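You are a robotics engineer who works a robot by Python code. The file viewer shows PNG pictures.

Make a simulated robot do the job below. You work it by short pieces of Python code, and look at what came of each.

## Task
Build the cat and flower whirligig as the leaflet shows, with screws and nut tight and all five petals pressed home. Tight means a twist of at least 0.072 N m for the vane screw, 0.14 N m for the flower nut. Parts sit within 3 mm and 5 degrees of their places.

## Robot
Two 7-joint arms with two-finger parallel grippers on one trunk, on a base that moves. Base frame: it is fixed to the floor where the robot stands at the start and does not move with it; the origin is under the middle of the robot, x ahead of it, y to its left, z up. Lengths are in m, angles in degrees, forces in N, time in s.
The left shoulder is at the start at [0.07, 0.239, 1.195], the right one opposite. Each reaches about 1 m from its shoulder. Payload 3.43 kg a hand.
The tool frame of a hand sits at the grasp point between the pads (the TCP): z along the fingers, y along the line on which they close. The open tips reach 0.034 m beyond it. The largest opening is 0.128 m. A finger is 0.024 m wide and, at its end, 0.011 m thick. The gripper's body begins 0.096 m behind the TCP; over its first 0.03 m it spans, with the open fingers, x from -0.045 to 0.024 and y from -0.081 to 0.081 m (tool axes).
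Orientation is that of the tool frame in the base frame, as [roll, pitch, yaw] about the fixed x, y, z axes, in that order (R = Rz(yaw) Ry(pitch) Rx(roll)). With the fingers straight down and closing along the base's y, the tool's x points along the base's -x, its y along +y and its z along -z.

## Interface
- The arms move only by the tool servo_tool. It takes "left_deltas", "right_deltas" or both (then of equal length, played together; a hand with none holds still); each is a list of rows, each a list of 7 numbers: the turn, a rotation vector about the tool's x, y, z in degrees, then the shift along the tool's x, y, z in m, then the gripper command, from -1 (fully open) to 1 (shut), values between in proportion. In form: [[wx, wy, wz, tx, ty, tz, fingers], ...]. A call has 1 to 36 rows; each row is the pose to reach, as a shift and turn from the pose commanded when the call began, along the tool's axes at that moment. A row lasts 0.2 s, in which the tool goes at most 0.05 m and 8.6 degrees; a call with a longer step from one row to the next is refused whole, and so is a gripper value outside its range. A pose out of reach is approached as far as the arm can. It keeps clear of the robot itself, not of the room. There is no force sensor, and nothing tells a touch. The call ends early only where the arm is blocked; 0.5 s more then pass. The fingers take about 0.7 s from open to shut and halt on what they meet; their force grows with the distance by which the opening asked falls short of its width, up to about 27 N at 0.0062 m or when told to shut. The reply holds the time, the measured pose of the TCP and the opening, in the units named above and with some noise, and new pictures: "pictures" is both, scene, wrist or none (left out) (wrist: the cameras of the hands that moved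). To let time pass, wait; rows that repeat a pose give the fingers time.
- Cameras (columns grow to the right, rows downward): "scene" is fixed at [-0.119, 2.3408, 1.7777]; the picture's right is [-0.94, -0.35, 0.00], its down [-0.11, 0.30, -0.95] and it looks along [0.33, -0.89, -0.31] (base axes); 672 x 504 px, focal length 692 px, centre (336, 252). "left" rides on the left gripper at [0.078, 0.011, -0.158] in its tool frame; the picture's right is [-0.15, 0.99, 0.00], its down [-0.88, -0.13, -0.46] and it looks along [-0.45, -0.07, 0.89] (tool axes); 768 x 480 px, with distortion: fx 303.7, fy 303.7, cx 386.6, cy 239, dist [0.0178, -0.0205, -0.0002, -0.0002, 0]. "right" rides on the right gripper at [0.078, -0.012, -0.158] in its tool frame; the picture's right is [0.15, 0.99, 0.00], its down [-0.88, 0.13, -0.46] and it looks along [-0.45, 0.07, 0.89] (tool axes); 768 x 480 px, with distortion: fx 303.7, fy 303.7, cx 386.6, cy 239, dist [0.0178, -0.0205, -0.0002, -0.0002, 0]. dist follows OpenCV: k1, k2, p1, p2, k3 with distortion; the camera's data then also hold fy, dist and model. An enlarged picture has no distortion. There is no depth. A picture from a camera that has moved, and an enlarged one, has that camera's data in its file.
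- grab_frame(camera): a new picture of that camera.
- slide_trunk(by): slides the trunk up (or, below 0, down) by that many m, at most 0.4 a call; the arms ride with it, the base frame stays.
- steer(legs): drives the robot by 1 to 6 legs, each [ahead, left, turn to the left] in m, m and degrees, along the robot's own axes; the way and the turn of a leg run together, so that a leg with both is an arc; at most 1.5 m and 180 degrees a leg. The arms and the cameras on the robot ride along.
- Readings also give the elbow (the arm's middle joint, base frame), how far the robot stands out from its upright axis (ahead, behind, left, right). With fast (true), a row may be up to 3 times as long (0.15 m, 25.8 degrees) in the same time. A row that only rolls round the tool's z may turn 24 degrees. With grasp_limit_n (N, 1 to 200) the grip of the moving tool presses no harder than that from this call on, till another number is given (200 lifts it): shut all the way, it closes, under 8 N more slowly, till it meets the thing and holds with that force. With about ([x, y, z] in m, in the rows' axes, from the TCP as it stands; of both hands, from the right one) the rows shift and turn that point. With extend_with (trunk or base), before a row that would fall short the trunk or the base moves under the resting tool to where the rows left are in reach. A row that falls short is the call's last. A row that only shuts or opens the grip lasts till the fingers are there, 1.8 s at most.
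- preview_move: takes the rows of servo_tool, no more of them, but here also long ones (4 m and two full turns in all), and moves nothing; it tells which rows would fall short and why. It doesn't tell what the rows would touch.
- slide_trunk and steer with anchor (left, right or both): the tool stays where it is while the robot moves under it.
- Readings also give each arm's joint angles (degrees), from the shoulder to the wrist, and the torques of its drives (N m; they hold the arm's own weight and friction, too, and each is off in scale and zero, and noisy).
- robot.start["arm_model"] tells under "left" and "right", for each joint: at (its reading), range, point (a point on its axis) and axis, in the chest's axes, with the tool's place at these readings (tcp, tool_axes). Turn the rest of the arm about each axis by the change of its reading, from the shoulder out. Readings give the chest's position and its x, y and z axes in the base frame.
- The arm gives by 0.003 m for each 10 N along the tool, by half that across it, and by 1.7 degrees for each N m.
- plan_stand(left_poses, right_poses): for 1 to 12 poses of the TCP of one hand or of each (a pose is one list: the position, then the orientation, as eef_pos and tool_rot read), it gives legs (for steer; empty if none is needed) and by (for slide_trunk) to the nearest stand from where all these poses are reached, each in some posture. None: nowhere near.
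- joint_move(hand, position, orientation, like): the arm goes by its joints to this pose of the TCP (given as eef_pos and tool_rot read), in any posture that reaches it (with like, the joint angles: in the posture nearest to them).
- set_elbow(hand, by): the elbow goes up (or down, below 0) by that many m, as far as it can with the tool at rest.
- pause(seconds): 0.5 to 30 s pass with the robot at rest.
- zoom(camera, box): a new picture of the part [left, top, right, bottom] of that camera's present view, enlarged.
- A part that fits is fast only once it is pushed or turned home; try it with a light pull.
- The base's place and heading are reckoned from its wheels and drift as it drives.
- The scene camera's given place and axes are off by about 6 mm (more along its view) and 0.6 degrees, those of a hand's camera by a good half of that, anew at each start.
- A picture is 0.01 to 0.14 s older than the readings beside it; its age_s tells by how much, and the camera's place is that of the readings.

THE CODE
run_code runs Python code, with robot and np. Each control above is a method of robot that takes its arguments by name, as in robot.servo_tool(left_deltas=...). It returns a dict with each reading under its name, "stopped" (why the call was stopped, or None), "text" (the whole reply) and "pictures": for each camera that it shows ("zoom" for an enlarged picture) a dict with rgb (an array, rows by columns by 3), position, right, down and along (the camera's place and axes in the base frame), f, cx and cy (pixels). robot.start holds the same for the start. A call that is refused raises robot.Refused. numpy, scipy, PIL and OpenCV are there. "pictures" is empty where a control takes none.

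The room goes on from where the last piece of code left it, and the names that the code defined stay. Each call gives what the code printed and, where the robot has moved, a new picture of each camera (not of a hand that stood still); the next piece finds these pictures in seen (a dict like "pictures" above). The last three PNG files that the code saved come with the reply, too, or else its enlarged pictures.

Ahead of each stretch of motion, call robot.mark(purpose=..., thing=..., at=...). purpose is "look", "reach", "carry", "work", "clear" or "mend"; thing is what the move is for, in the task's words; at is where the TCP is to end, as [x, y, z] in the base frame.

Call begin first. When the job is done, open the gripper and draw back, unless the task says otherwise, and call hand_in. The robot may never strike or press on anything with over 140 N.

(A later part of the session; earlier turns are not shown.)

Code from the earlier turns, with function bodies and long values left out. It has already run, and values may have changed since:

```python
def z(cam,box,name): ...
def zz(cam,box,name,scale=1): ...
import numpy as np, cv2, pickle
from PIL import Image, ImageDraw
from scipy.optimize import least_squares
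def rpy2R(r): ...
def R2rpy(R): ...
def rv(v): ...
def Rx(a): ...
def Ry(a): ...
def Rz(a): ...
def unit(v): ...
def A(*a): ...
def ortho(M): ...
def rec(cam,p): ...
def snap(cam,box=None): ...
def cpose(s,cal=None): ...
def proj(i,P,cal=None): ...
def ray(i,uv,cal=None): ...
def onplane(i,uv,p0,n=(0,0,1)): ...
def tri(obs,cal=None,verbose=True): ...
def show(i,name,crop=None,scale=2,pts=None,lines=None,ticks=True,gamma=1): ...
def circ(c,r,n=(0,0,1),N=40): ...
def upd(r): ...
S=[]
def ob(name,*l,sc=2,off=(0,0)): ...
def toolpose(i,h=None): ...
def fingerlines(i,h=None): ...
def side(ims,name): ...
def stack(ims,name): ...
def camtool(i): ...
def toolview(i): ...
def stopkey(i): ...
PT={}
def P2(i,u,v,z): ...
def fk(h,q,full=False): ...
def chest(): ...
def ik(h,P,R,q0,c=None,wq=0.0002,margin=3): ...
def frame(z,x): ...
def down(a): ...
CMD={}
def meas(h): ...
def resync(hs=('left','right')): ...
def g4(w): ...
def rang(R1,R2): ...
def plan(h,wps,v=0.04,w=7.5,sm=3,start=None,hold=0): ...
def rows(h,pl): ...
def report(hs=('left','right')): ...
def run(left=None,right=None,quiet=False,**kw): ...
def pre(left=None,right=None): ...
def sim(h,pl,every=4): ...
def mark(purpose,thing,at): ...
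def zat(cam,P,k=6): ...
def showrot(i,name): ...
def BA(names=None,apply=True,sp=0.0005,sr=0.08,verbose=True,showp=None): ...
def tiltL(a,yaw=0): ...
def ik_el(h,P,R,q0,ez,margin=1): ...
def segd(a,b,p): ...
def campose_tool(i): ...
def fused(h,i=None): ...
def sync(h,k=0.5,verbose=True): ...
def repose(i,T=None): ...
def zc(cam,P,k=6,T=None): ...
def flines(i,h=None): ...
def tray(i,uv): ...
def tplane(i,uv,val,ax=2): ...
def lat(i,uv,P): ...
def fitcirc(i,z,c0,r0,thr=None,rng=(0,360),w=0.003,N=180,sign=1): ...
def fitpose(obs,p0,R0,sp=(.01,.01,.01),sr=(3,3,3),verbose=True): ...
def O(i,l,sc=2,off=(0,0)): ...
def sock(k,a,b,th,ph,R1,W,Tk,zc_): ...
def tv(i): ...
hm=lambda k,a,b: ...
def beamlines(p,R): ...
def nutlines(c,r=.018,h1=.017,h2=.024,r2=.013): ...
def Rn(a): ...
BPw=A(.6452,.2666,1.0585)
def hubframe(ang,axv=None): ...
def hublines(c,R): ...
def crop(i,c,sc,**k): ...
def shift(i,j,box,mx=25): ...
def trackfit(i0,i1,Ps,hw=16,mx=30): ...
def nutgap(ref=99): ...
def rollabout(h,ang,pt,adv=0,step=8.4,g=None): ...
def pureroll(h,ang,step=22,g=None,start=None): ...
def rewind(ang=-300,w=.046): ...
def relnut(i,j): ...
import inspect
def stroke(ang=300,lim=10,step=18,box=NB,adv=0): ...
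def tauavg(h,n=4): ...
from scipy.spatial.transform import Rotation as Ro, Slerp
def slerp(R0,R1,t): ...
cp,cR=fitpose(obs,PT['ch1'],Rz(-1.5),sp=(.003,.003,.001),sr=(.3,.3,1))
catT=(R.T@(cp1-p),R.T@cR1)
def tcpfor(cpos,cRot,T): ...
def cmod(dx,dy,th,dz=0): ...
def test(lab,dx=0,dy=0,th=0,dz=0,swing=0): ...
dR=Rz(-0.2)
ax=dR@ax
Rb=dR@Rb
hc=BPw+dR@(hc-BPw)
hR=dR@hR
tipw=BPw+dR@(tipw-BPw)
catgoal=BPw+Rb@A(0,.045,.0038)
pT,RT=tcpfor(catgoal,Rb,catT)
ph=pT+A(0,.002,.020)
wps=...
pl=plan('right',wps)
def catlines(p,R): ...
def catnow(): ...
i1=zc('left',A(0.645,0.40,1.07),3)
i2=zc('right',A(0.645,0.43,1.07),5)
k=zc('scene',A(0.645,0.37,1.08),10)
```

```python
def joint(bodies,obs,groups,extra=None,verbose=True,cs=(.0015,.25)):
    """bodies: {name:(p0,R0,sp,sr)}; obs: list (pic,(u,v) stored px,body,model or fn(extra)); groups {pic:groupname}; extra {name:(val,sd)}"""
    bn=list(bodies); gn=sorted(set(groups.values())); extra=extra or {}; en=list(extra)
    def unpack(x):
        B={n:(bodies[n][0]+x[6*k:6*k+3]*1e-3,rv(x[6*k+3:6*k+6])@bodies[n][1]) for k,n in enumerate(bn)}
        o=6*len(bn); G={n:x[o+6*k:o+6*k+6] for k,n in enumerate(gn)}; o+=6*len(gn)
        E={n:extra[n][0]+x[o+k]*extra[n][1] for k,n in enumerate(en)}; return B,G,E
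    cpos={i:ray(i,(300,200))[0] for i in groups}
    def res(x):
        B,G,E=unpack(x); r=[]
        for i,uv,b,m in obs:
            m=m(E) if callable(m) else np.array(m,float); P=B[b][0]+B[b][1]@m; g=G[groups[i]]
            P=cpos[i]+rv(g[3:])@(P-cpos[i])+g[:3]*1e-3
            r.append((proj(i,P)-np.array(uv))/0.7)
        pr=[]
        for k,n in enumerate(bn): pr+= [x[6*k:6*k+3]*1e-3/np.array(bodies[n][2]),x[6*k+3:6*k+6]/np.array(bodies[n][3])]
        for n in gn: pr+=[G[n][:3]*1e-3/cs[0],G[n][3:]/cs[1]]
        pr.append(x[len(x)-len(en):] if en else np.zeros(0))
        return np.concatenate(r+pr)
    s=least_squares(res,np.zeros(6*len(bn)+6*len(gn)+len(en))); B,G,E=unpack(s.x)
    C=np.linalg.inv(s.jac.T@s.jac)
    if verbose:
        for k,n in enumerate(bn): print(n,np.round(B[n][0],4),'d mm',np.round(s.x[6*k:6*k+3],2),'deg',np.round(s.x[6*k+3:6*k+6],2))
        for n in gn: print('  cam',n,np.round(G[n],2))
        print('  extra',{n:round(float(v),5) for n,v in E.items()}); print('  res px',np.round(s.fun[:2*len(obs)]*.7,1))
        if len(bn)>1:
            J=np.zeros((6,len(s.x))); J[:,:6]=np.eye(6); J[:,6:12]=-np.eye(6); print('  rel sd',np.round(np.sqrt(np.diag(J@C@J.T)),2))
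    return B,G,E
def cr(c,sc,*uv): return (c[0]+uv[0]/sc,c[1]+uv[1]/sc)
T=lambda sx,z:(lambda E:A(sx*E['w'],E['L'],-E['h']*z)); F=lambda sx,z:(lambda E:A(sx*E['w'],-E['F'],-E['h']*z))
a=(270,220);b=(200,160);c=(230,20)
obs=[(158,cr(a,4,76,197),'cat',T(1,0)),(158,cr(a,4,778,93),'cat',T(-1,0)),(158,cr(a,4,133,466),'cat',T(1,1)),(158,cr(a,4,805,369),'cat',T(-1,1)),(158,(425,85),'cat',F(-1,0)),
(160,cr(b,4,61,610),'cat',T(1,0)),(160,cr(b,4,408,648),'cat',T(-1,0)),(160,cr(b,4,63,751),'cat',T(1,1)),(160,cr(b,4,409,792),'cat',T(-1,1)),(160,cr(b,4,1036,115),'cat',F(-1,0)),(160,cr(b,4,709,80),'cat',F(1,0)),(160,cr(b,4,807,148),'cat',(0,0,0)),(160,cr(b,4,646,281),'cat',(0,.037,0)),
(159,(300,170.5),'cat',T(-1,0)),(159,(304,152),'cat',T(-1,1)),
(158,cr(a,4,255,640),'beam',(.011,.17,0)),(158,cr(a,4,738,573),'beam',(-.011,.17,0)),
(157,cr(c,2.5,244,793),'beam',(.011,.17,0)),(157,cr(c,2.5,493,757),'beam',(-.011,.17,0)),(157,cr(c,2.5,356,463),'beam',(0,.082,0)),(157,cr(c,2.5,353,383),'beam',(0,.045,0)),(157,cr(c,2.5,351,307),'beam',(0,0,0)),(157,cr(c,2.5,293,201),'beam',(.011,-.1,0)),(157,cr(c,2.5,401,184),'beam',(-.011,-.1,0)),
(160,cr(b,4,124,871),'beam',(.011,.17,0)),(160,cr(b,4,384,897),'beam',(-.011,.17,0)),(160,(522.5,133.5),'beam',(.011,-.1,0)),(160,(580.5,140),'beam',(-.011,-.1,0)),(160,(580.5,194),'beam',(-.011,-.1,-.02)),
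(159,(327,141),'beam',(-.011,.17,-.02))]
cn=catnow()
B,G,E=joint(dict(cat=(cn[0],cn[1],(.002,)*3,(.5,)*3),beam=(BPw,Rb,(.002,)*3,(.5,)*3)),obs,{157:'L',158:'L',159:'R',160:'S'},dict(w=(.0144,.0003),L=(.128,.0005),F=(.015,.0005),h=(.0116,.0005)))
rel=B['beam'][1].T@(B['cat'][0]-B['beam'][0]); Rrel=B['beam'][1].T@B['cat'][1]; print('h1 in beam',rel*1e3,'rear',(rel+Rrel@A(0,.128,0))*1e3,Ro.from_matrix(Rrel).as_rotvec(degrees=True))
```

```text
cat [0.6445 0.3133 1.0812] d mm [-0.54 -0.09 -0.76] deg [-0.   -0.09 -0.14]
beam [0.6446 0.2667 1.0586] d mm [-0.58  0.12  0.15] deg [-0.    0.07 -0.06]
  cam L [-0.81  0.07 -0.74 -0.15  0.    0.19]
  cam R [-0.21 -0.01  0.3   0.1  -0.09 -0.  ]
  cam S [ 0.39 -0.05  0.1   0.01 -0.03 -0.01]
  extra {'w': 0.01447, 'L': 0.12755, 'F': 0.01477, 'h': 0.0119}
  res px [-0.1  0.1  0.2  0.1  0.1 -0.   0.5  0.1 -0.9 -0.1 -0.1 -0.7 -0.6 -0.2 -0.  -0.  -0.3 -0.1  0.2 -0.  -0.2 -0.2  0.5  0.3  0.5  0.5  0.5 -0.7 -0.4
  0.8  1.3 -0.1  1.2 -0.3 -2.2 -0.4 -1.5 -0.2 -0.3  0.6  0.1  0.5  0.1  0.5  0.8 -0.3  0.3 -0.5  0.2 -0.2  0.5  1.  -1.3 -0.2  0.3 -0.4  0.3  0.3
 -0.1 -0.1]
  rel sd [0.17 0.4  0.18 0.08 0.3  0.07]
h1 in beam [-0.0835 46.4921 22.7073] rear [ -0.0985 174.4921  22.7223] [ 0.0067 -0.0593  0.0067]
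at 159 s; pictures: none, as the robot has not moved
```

```python
def refit_cat(iL,iS):
    # track the cat's rear face against the hover pictures
    dL,_=shift(158,iL,(280,235,480,300),mx=90); dS,_=shift(160,iS,(212,305,310,345),mx=70); 
    bL,_=shift(158,iL,(440,400,480,470)); 
    return dL,dS,bL
p,R=CMD['right']
run(None,plan('right',[dict(p=p+A(0.0001,0,-.009),R=R,v=.004)]),quiet=True); report(['right'])
iL=zc('left',A(0.645,0.40,1.07),3); iS=zc('scene',A(0.645,0.37,1.08),10)
dL,dS,bL=refit_cat(iL,iS); print(dL,dS,bL)
P0=B['cat'][0]+B['cat'][1]@A(0,.1276,-.002)
def solve_d(P0,pairs):
    f=lambda d:np.concatenate([proj(i,P0+d*1e-3)-proj(i,P0)-s for i,s in pairs]+[d*[0,1,0]*.3])
    return least_squares(f,np.zeros(3)).x
print(solve_d(P0,[(158,dL),(160,dS)]))
show(iL,'a.png',crop=(250,200,520,480),scale=3,gamma=.6); show(iS,'c.png',crop=(200,160,480,420),scale=3,gamma=.6)
```

```text
R [0.6462 0.418  1.1438] err mm [ 1.5 -0.4 -0.1] deg [-0.01  0.02  0.09] gap 0.0055 
   q [104.8, -16.9, -94.9, 67.5, -73.4, 87.1, -0.7] tau [26.31, 4.27, 7.75, -2.31, 0.12, 0.24, -0.02]
[ 2.2763 52.1095] [-0.6537 27.1813] [0.0838 0.0329]
[ 1.0995 -1.729  -9.6602]
at 161 s; pictures: scene, right, a.png, c.png
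```

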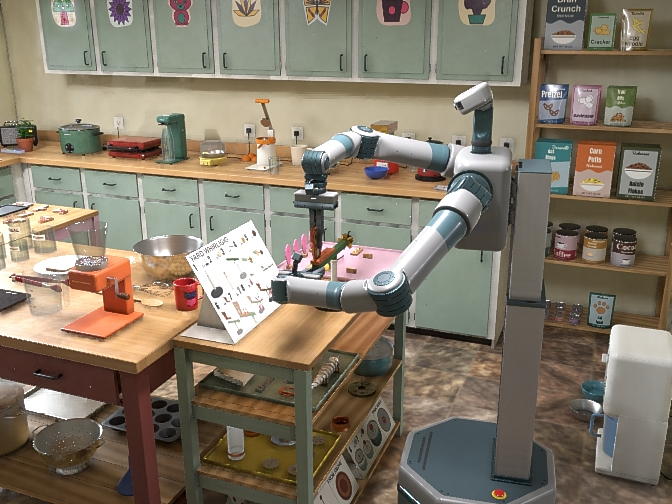

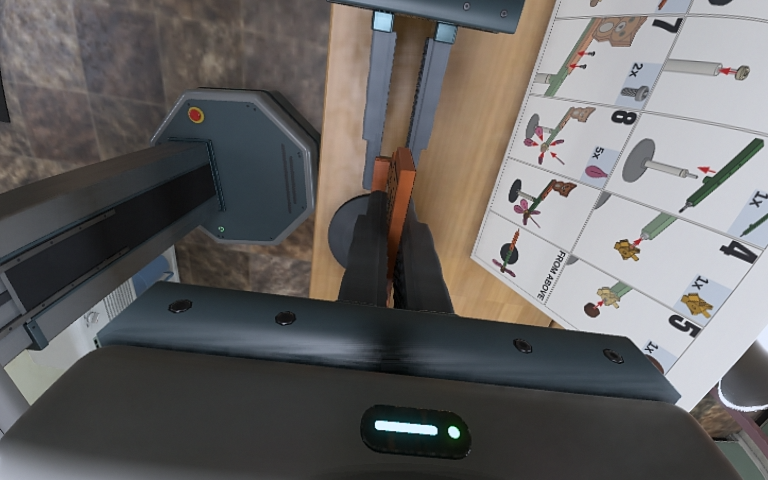

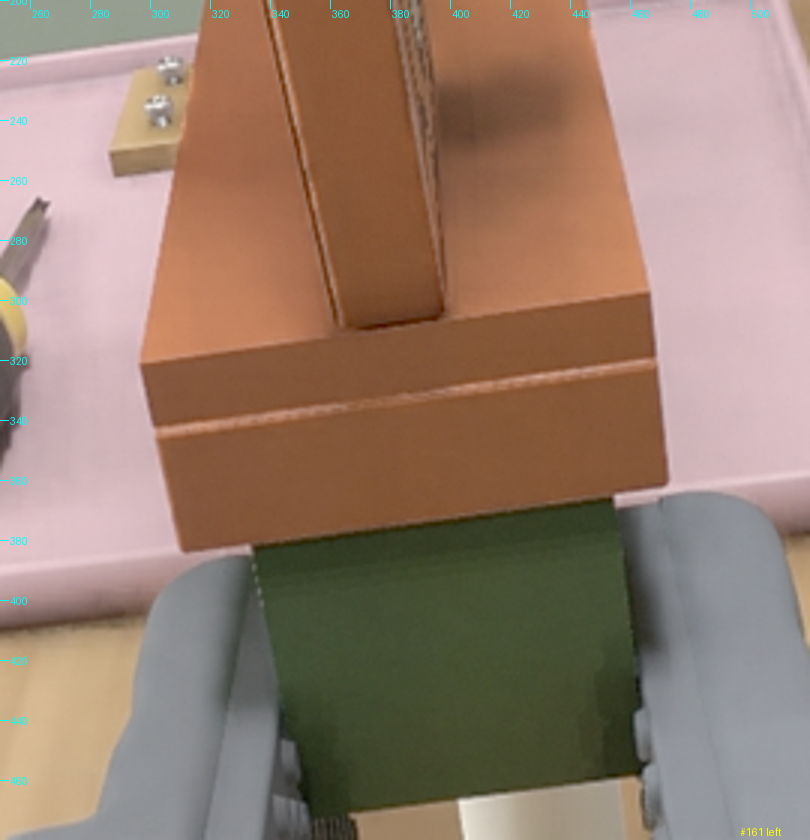

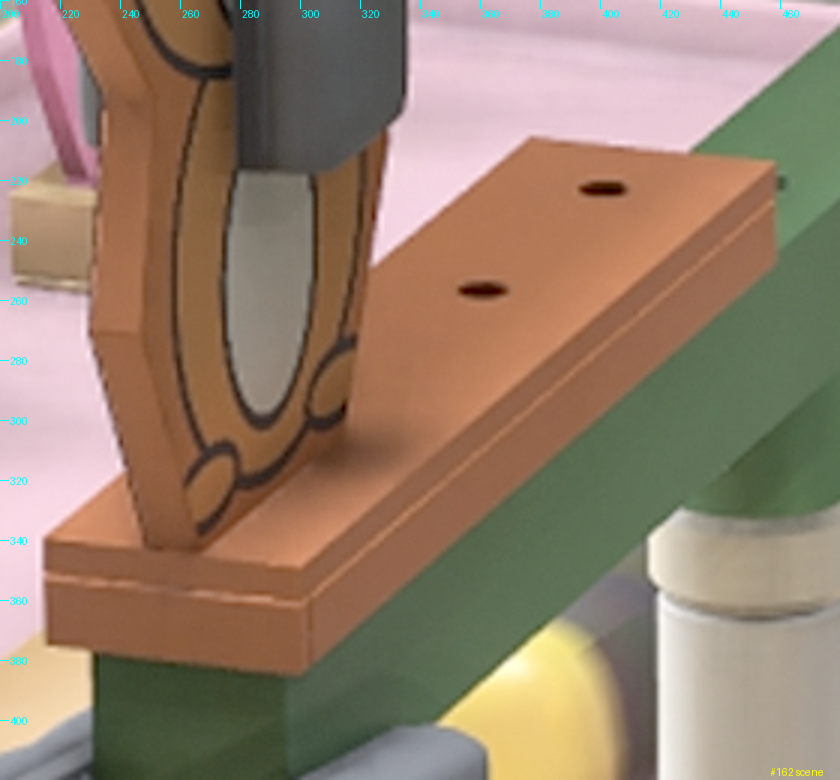

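```python
iR=zc('right',A(0.645,0.43,1.07),5)
side([crop(159,(230,40,420,320),3,gamma=.7),crop(iR,(230,40,420,320),3,gamma=.7)],'a.png')
print(shift(159,iR,(235,45,275,85)),shift(159,iR,(295,148,370,185)),shift(159,iR,(515,95,565,130)))
```

```text
(array([-6.9134,  5.7209]), 0.98) (array([-0.1703,  0.5195]), 0.76) (array([2.2442, 7.1772]), 0.97)
at 161 s; pictures: a.png
```

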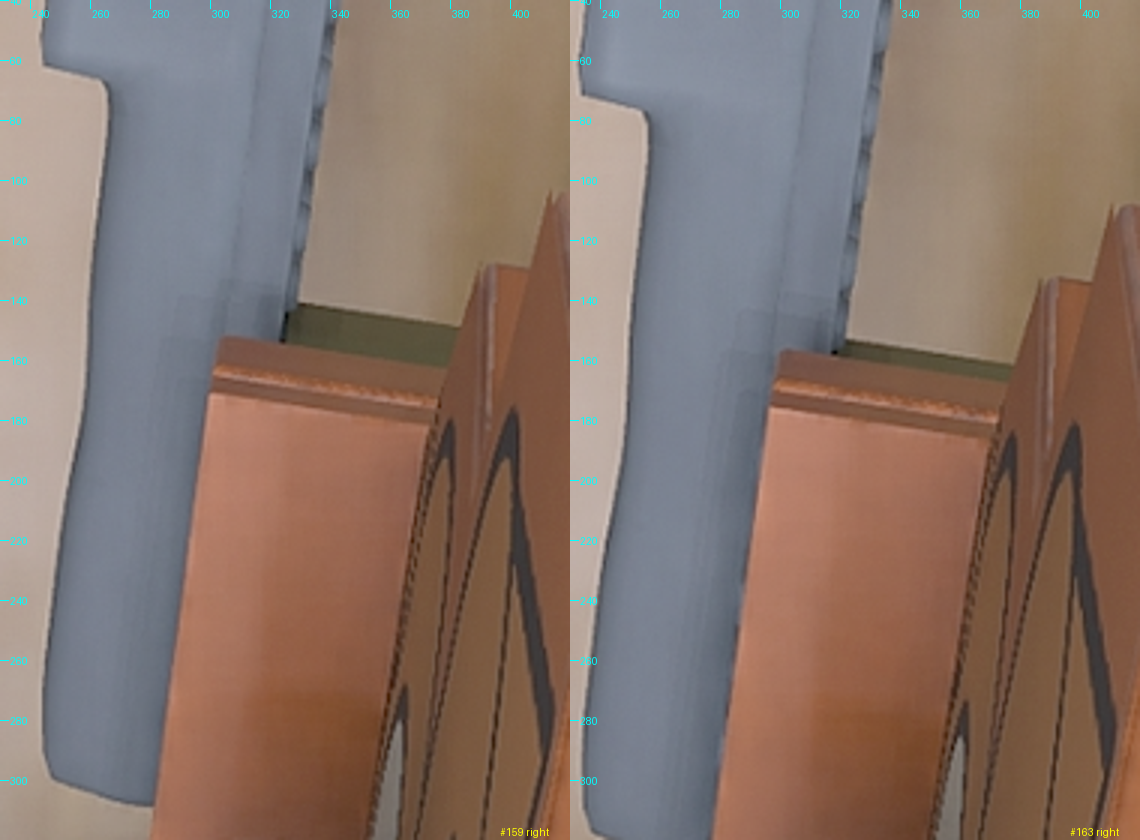

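```python
Pa=onplane(159,(255,65),1.046); Pb=onplane(159,(540,110),1.046); print(Pa,Pb)
sa=shift(159,iR,(235,45,275,85))[0]; sb=shift(159,iR,(515,95,565,130))[0]
f=lambda d:np.concatenate([proj(158,P0+d*1e-3)-proj(158,P0)-dL,proj(160,P0+d*1e-3)-proj(160,P0)-dS,proj(159,Pa-d*1e-3)-proj(159,Pa)-sa,proj(159,Pb-d*1e-3)-proj(159,Pb)-sb])
s=least_squares(f,np.zeros(3)); print(s.x,s.fun)
Pf=B['cat'][0]; dF=shift(160,iS,(370,178,460,205),mx=50); print(dF,proj(160,Pf+s.x*1e-3)-proj(160,Pf))
```

```text
[0.6196 0.4494 1.046 ] [0.6691 0.4496 1.046 ]
[ 0.7386 -0.4851 -9.1702] [ 1.731  -0.1804 -0.5823 -0.1206 -0.9018 -0.102  -0.4751 -0.129 ]
(array([-1.1782, 26.0457]), 0.7) [-1.3992 25.9161]
at 161 s; pictures: none, as the robot has not moved
```

```python
def catmove():
    iL=zc('left',A(0.645,0.40,1.07),3); iS=zc('scene',A(0.645,0.37,1.08),10); iR=zc('right',A(0.645,0.43,1.07),5)
    dL,q1=shift(158,iL,(280,235,480,300),mx=130); dS,q2=shift(160,iS,(212,305,310,345),mx=80); bL,_=shift(158,iL,(440,430,490,475))
    sa,q3=shift(159,iR,(235,45,275,85),mx=35); sb,q4=shift(159,iR,(515,95,565,130),mx=35); dF,q5=shift(160,iS,(385,185,420,205),mx=80)
    f=lambda d:np.concatenate([proj(158,P0+d*1e-3)-proj(158,P0)-dL,proj(160,P0+d*1e-3)-proj(160,P0)-dS,proj(159,Pa-d*1e-3)-proj(159,Pa)-sa,proj(159,Pb-d*1e-3)-proj(159,Pb)-sb])
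    s=least_squares(f,np.zeros(3)); print('move',s.x,'res',np.round(s.fun,1),(q1,q2,q3,q4,q5),'beam',bL,'front',dF-(proj(160,Pf+s.x*1e-3)-proj(160,Pf)))
    print('h1 in beam',rel*1e3+s.x)
    side([crop(iL,(250,230,520,480),2.4,gamma=.6),crop(iS,(200,170,480,420),2.4,gamma=.6)],'a.png'); return iL,iS,iR
p,R=CMD['right']
run(None,[(p+A(-.0007,.0005,0),R,1.0),(p+A(-.0007,.0005,-.0015),R,1.0),(p+A(-.0007,.0005,-.003),R,1.0),(p+A(-.0007,.0005,-.0045),R,1.0)],quiet=True); report(['right'])
print(catmove())
```

```text
R [0.6439 0.4185 1.1391] err mm [-0.1 -0.4 -0.3] deg [-0.11  0.02 -0.11] gap 0.0055 
   q [104.5, -17.0, -95.1, 67.7, -73.7, 86.8, -0.5] tau [27.29, 3.61, 8.28, -2.11, 0.41, 0.39, 0.14]
move [ -0.0541   0.1725 -13.2079] res [ 2.4 -0.2 -0.8 -0.3 -1.1 -0.4 -0.7  0.1] (0.88, 0.98, 0.97, 0.96, 0.99) beam [ 0.0131 -0.009 ] front [1.3637 0.2942]
h1 in beam [-0.1376 46.6647  9.4994]
(164, 165, 166)
at 163 s; pictures: scene, right, a.png
```

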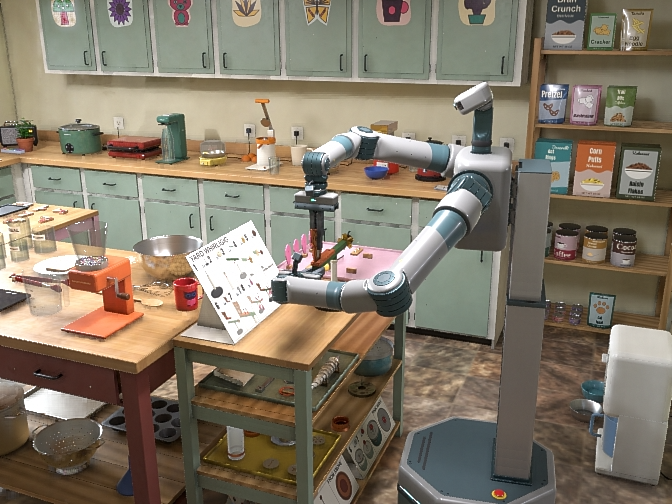

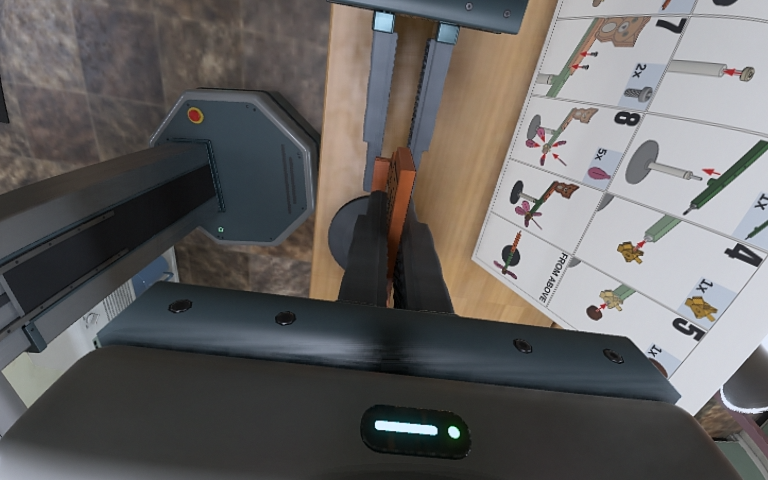

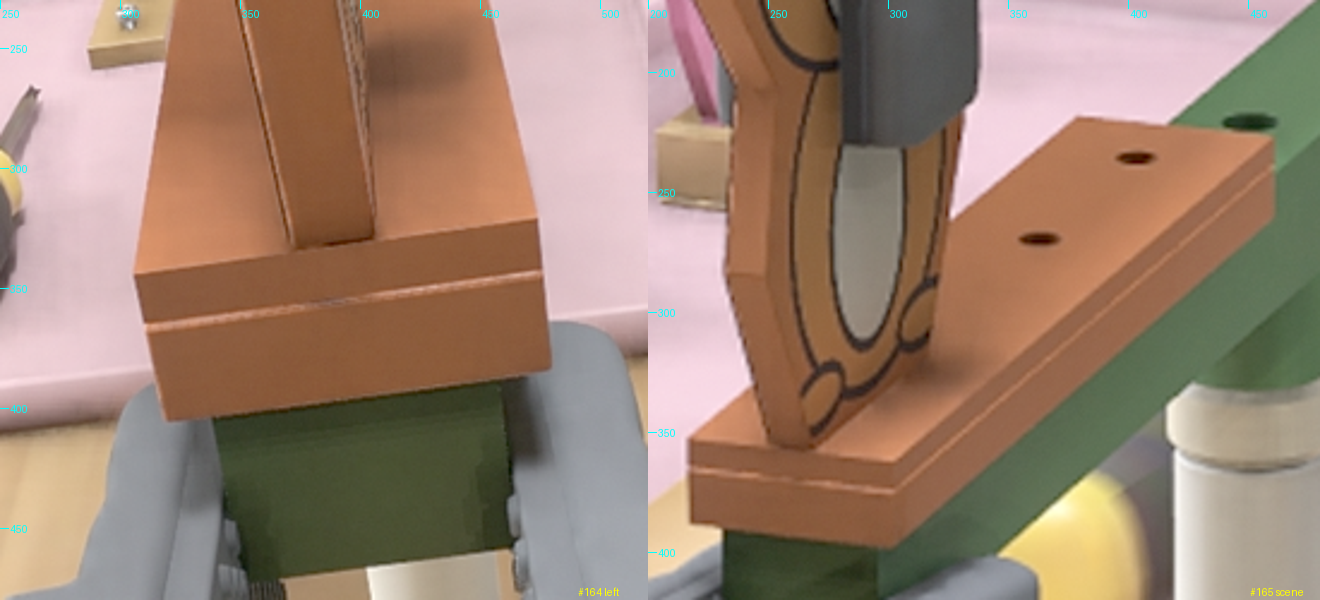

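```python
p,R=CMD['right']
run(None,[(p+A(0,0,-.002),R,1.0),(p+A(0,-.0003,-.004),R,1.0),(p+A(0,-.001,-.0052),R,1.0),(p+A(0,-.0018,-.0057),R,1.0)],quiet=True); report(['right','left'])
print(catmove())
```

```text
R [0.6442 0.4179 1.1347] err mm [0.2 0.8 1. ] deg [-0.21  0.12 -0.11] gap 0.0055 
   q [104.1, -16.9, -95.4, 68.1, -73.9, 86.5, -0.3] tau [26.1, 3.98, 6.82, -1.04, 0.31, 0.58, 0.02]
L [0.6447 0.4411 1.0342] err mm [ 0.4 -0.2 -0.3] deg [0.09 0.18 0.04] gap 0.0212 
   q [39.2, 60.2, -50.7, 89.0, 151.8, -73.4, 84.8] tau [14.29, 9.54, 8.15, 4.87, 1.19, 0.35, 0.23]
move [ -0.3349  -0.7596 -18.3099] res [-0.1  0.4 -0.2 -0.8 -0.1 -0.2  0.4  0.2] (0.81, 0.98, 0.95, 0.93, 0.98) beam [ 0.0364 -0.0242] front [0.7459 0.4474]
h1 in beam [-0.4184 45.7325  4.3974]
(167, 168, 169)
at 164 s; pictures: scene, right, a.png
```

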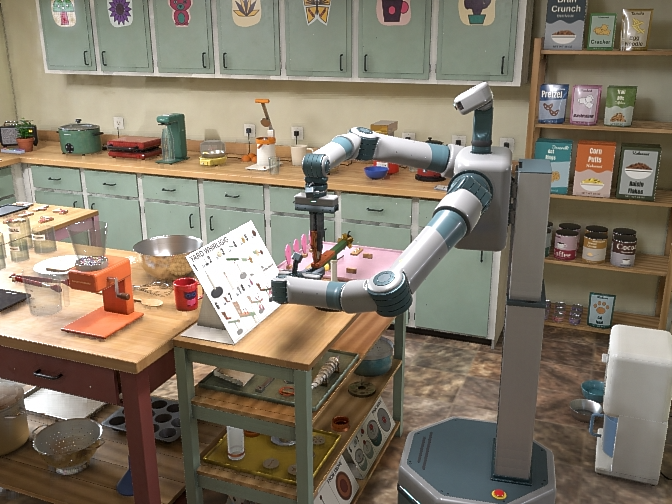

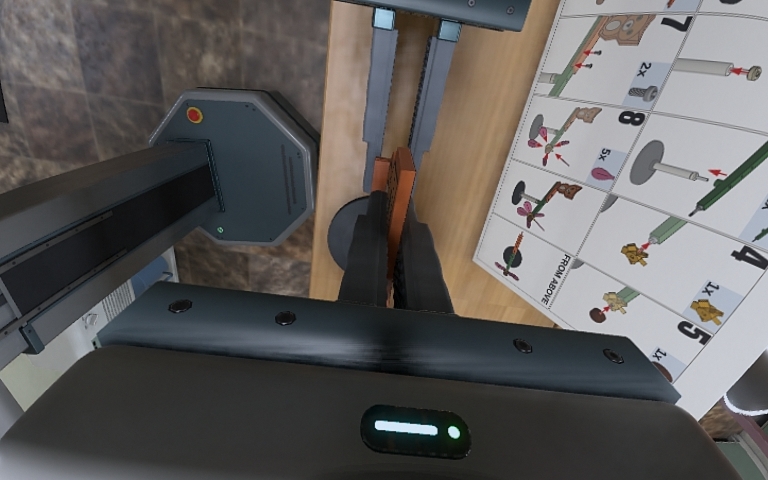

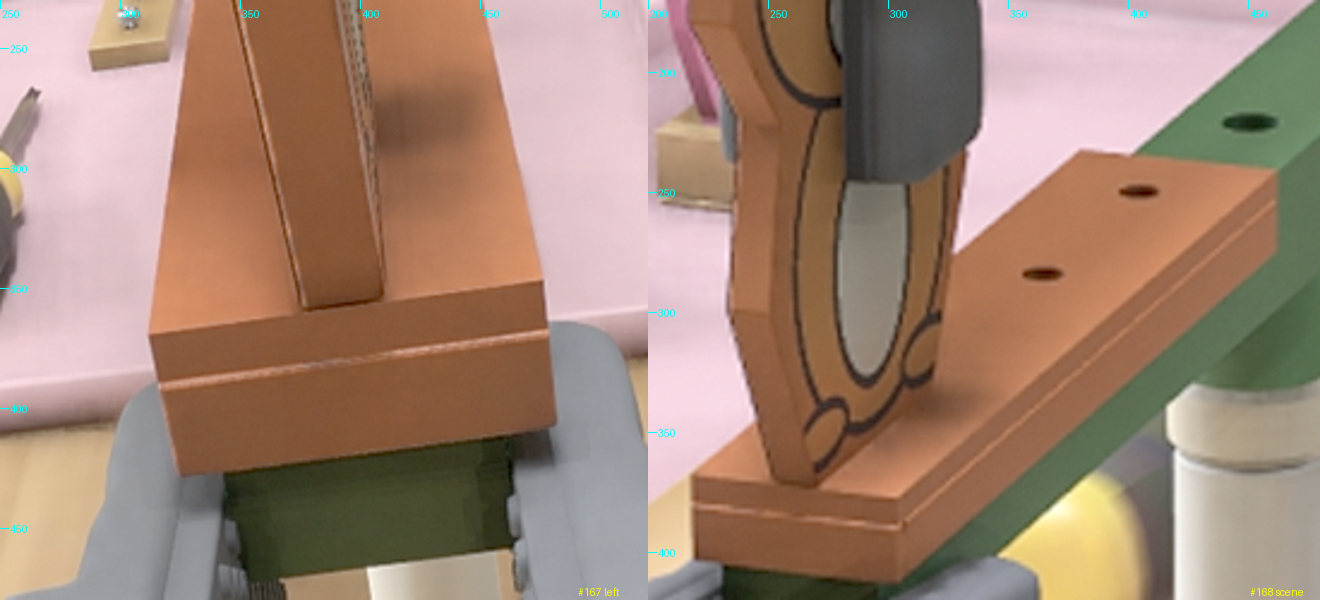

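```python
p,R=CMD['right']
run(None,[(p+A(0.0002,-.0006,-.0003),R,1.0),(p+A(0.0002,-.0011,-.0006),R,1.0)],quiet=True); report(['right','left'])
print(catmove())
```

```text
R [0.6439 0.4174 1.1347] err mm [-0.3  1.4  1.6] deg [-0.01 -0.08 -0.01] gap 0.0055 
   q [104.2, -16.7, -95.4, 68.5, -74.0, 86.4, -0.1] tau [24.78, 3.46, 5.6, -1.28, 0.69, 1.14, 0.15]
L [0.6445 0.4411 1.0342] err mm [ 0.2 -0.2 -0.3] deg [ 0.09  0.08 -0.06] gap 0.0212 
   q [39.2, 60.2, -50.6, 89.1, 151.7, -73.3, 84.7] tau [14.96, 11.96, 7.92, 4.51, 1.26, 0.23, 0.34]
move [ -0.306   -1.1494 -18.3098] res [-0.3  0.5 -0.7 -0.9  0.  -0.3  0.7  0.3] (0.81, 0.98, 0.95, 0.94, 0.99) beam [-0.1031 -0.0154] front [1.1905 0.6229]
h1 in beam [-0.3895 45.3428  4.3975]
(170, 171, 172)
at 164 s; pictures: scene, a.png
```

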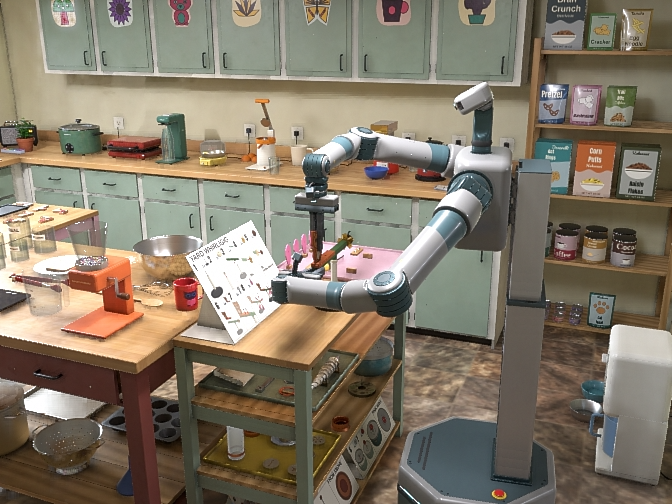

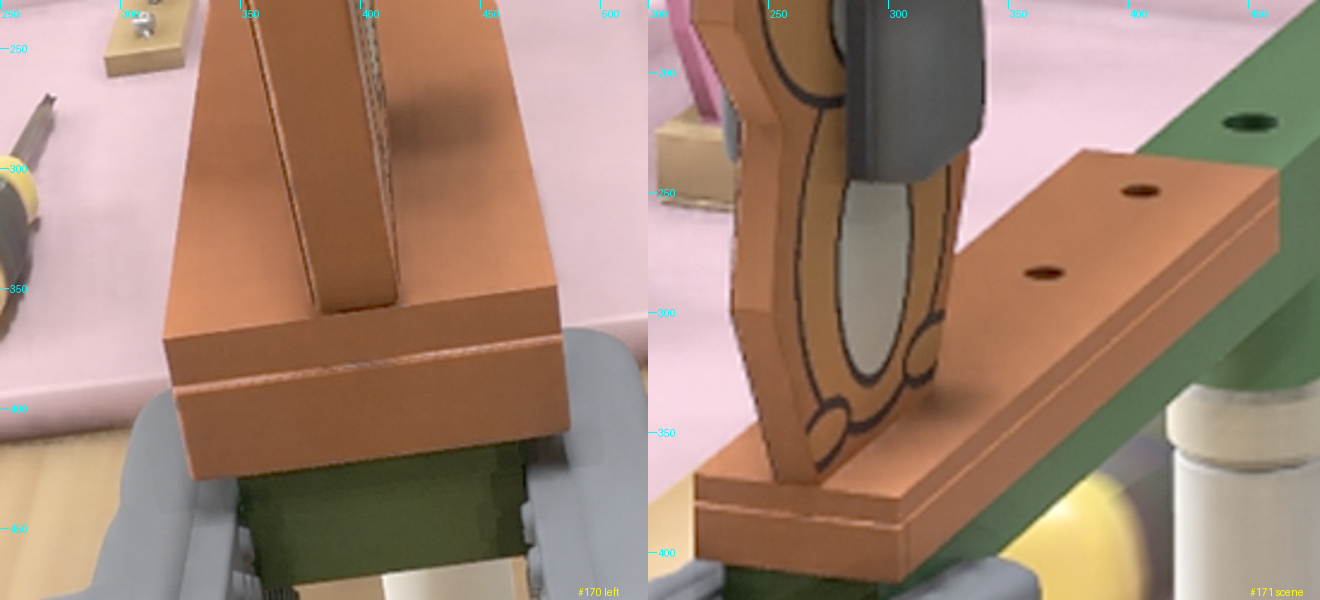

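```python
p,R=CMD['right']; p2=p+A(0,.0009,.0008)
mark('clear','cat vane',p2+A(0,0,.085))
run(None,[(p2,R,1.0),(p2,R,g4(.016)),(p2,R,g4(.032))],quiet=True); report(['right','left'])
iL=zc('left',A(0.645,0.40,1.07),3); iS=zc('scene',A(0.645,0.37,1.08),10)
print(shift(170,iL,(300,340,490,430)),shift(171,iS,(215,355,315,410)),shift(171,iS,(385,235,425,260)))
iR=zc('right',A(0.6445,0.33,1.063),6); show(iR,'a.png',gamma=.6); print(iL,iS,iR)
```

```text
R [0.6432 0.4179 1.1337] err mm [-1.   1.  -0.2] deg [-0.21 -0.08 -0.11] gap 0.0325 
   q [104.2, -16.8, -95.5, 68.4, -74.0, 86.5, -0.1] tau [26.78, 4.75, 7.48, -2.07, 0.21, 0.4, 0.03]
L [0.6448 0.4411 1.0343] err mm [ 0.5 -0.2 -0.2] deg [ 0.09  0.24 -0.05] gap 0.0212 
   q [39.3, 60.2, -50.7, 89.0, 151.8, -73.5, 84.9] tau [14.6, 12.07, 7.32, 4.37, 1.14, 0.02, 0.16]
(array([-0.0706,  0.1137]), 1.0) (array([-0.8496, -0.4497]), 0.99) (array([-0.3754, -0.2373]), 0.99)
173 174 175
at 166 s; pictures: scene, right, a.png
```

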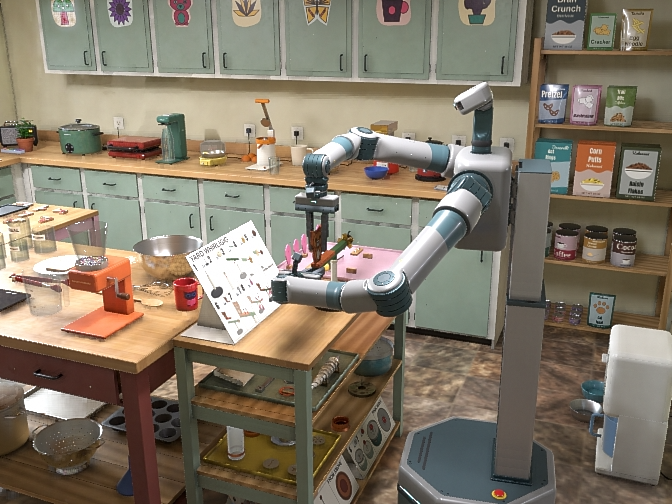

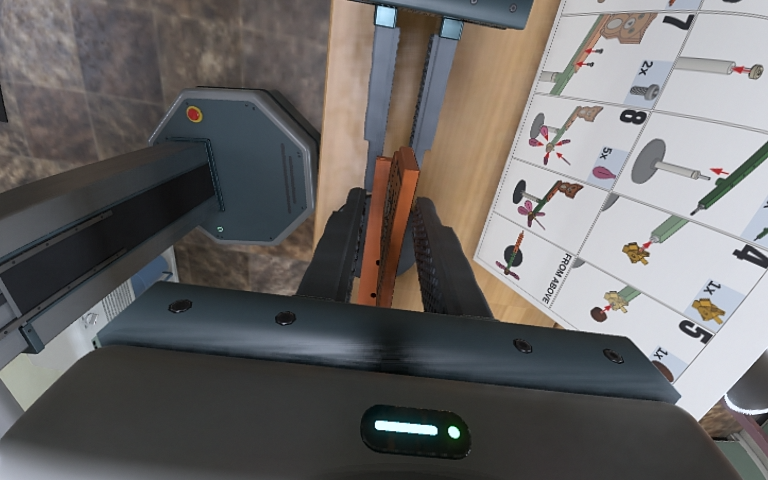

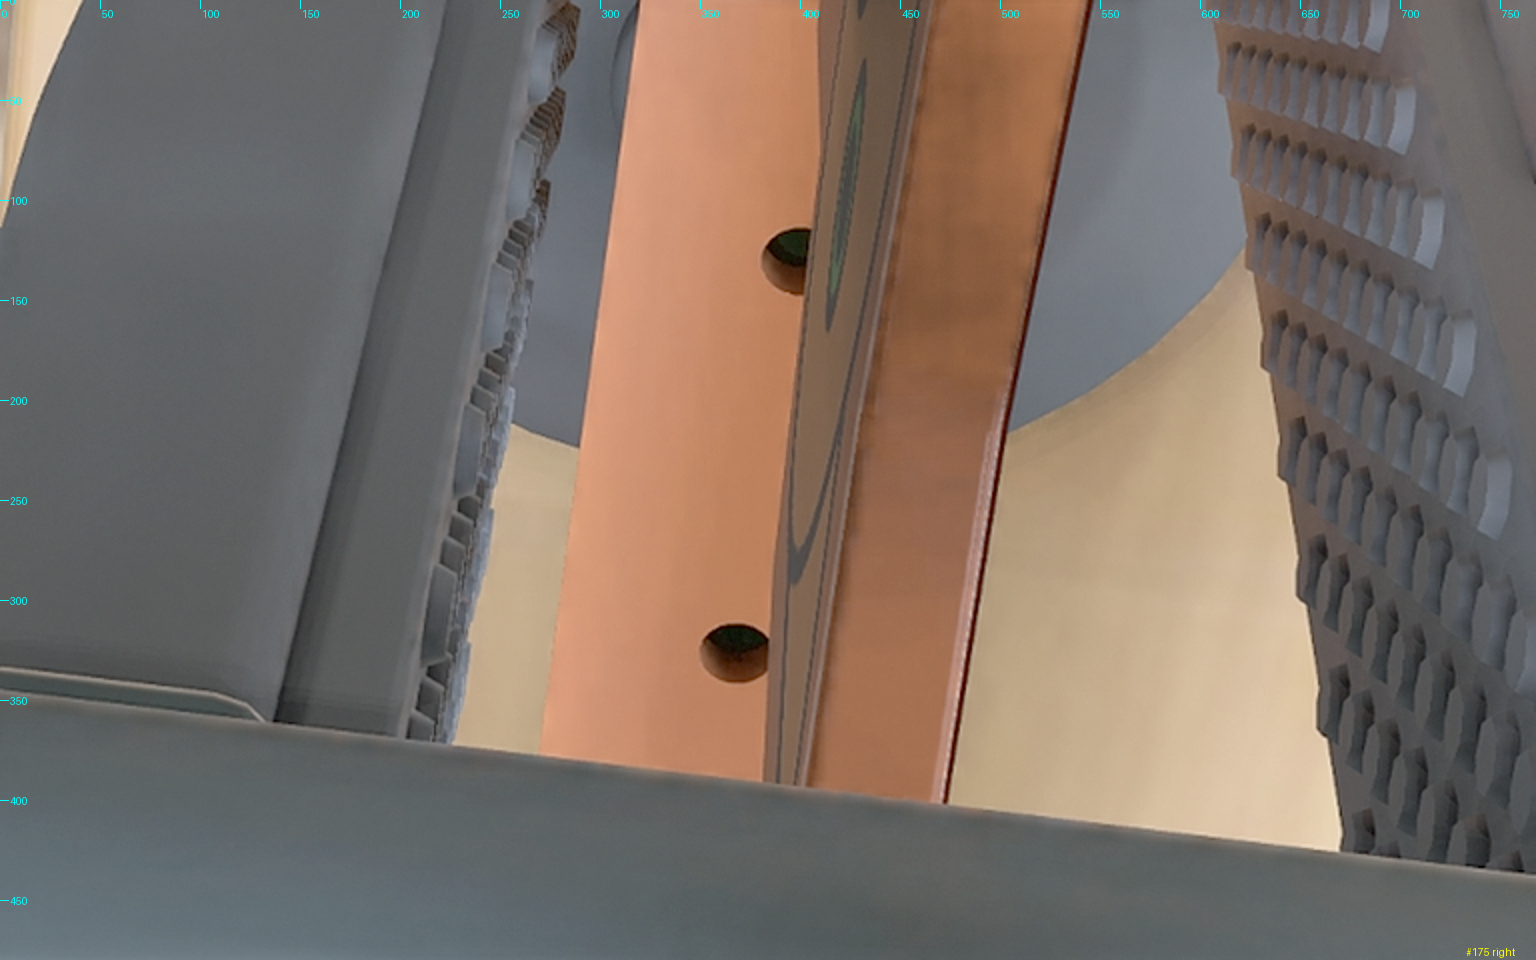

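```python
a=snap('right',[520,0,712,120]); b=snap('right',[470,100,690,240]); 
ia=show(a,None,scale=1.6,ticks=False).rotate(100+90,expand=False); 
show(a,None,scale=1.5,ticks=False).rotate(-255,expand=True,resample=Image.BICUBIC).save('a.png'); show(b,None,scale=1.5,ticks=False).rotate(-255,expand=True,resample=Image.BICUBIC).save('b.png')
show(77,'c.png',scale=1.6)
```

```text
at 166 s; pictures: a.png, b.png, c.png
```

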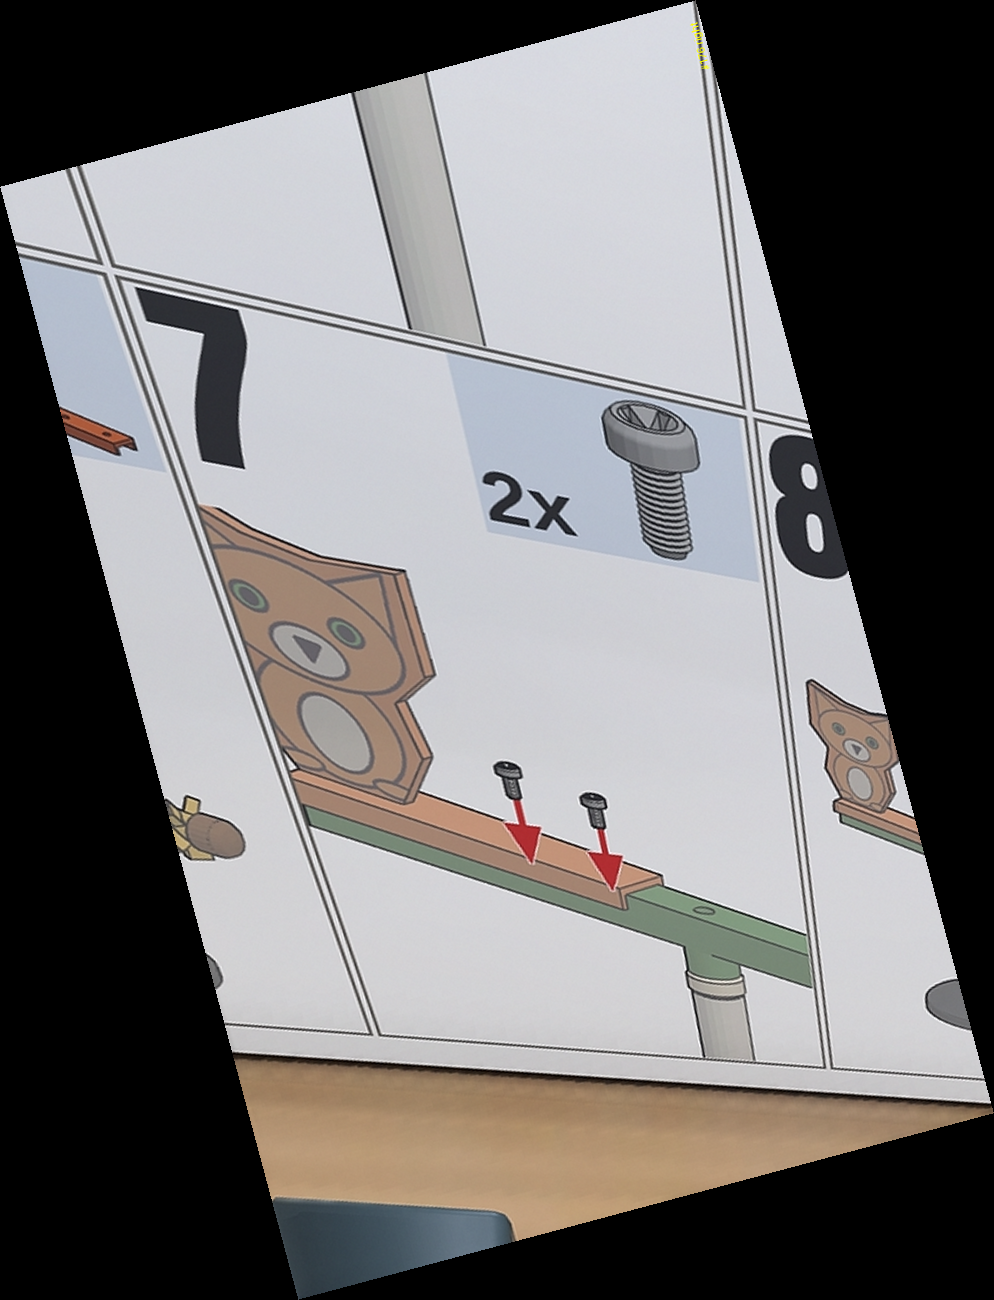

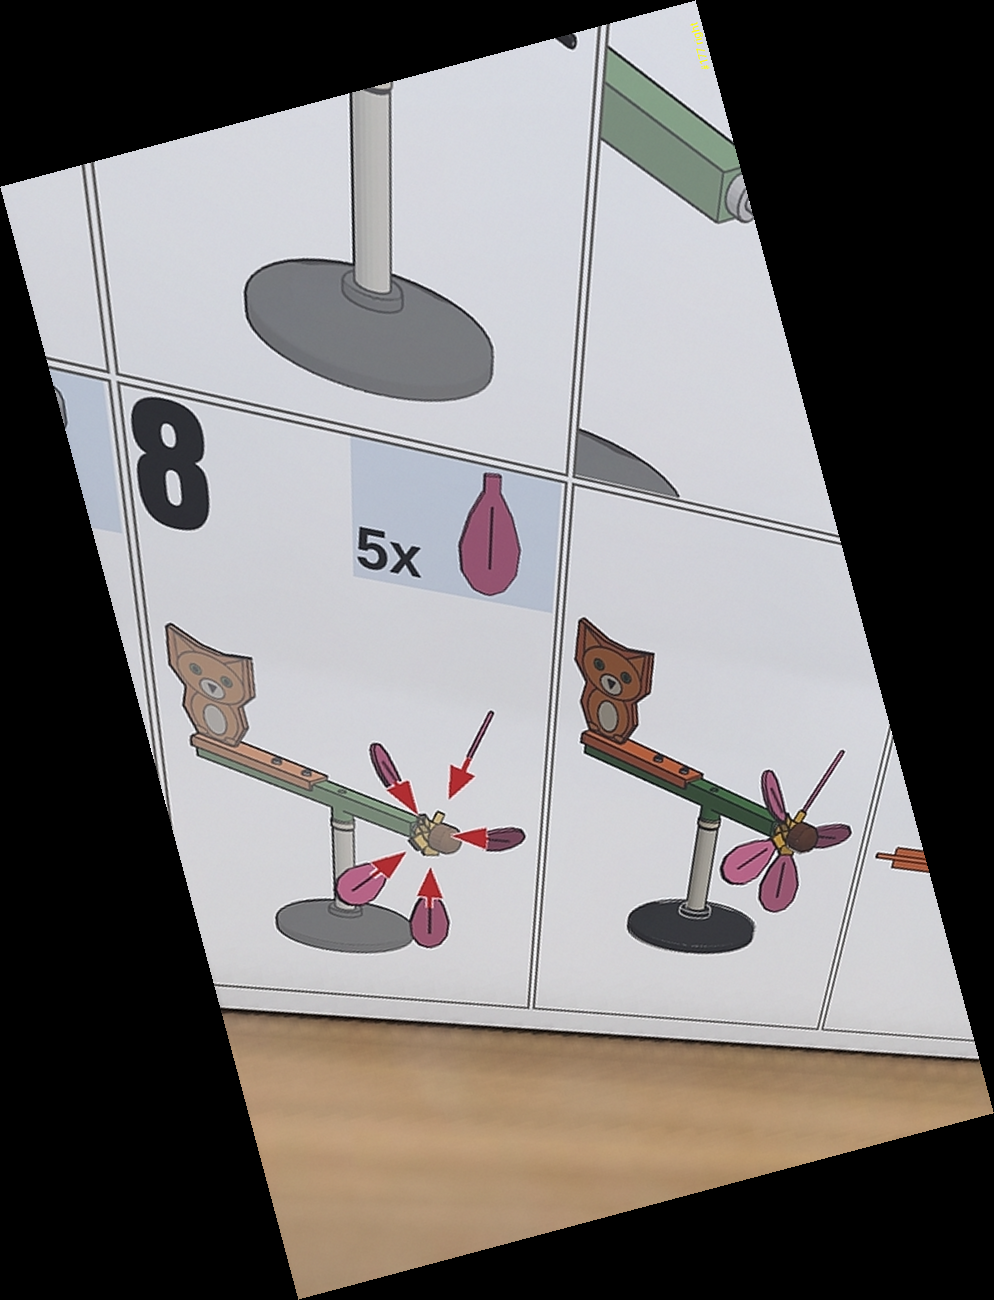

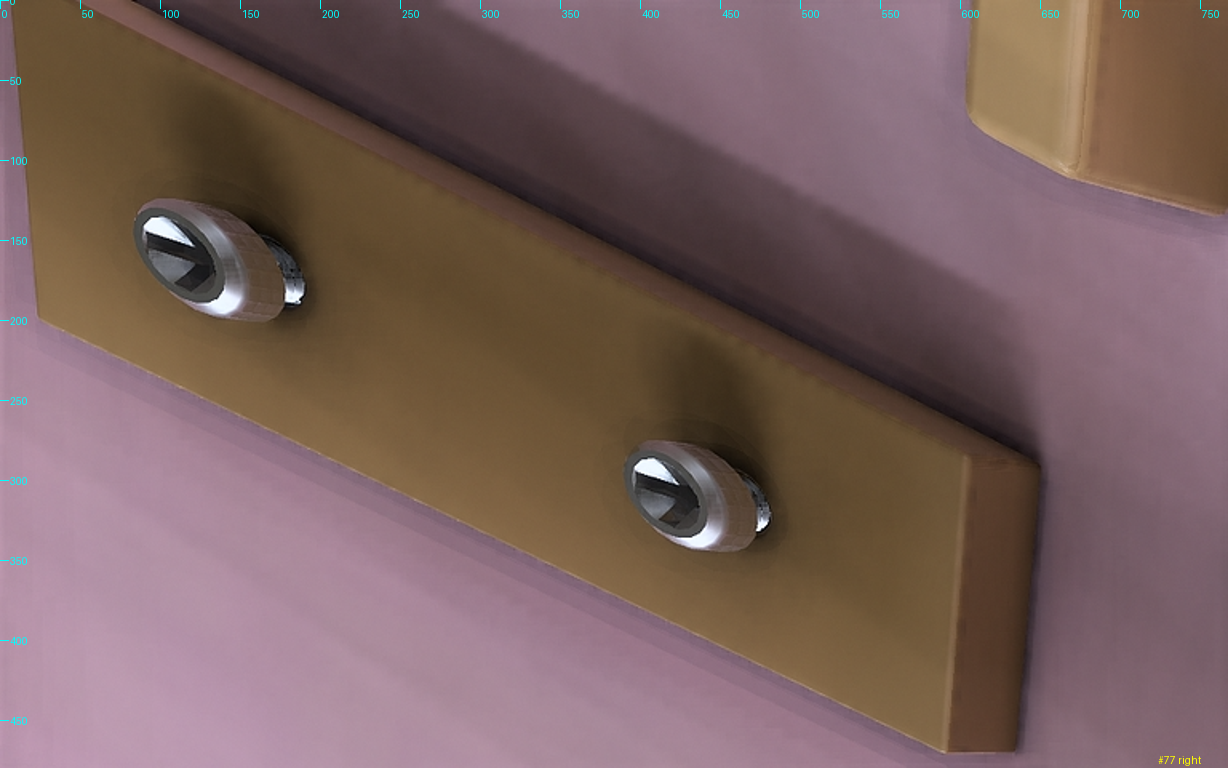

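```python
cpo=PT['ch1']; 
def oncat(i,uv,x=-.003,p=cpo,R=cR): 
    P=onplane(i,uv,p+R@A(x,0,0),R[:,0]); return np.round(R.T@(P-p)*1e3,1)
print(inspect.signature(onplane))
for uv in [(540,288),(574,318),(696,372),(700,388),(993,535)]: print(uv,oncat(97,(uv[0]/1.5,uv[1]/1.5)))
for uv in [(737,248),(739,437),(717,510),(724,610),(712,690),(595,352),(585,527),(611,572),(607,682),(632,770)]: print(uv,oncat(143,(uv[0]/2,uv[1]/2)))
k=zc('scene',CMD['right'][0]+A(0,0,.02),10); show(k,'a.png',gamma=.6)
a=snap('right',[330,0,480,180]); show(a,'b.png',gamma=.7); print(k,a)
```

```text
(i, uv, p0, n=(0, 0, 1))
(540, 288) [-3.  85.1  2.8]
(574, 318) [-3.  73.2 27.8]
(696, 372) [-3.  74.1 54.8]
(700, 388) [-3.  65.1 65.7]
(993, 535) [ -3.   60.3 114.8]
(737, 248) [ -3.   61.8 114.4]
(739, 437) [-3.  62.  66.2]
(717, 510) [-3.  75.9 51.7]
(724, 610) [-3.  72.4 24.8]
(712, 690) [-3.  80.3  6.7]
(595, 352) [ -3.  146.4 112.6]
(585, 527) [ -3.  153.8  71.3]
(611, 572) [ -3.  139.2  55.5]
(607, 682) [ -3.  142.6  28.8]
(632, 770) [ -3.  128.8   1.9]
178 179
at 166 s; pictures: a.png, b.png
```

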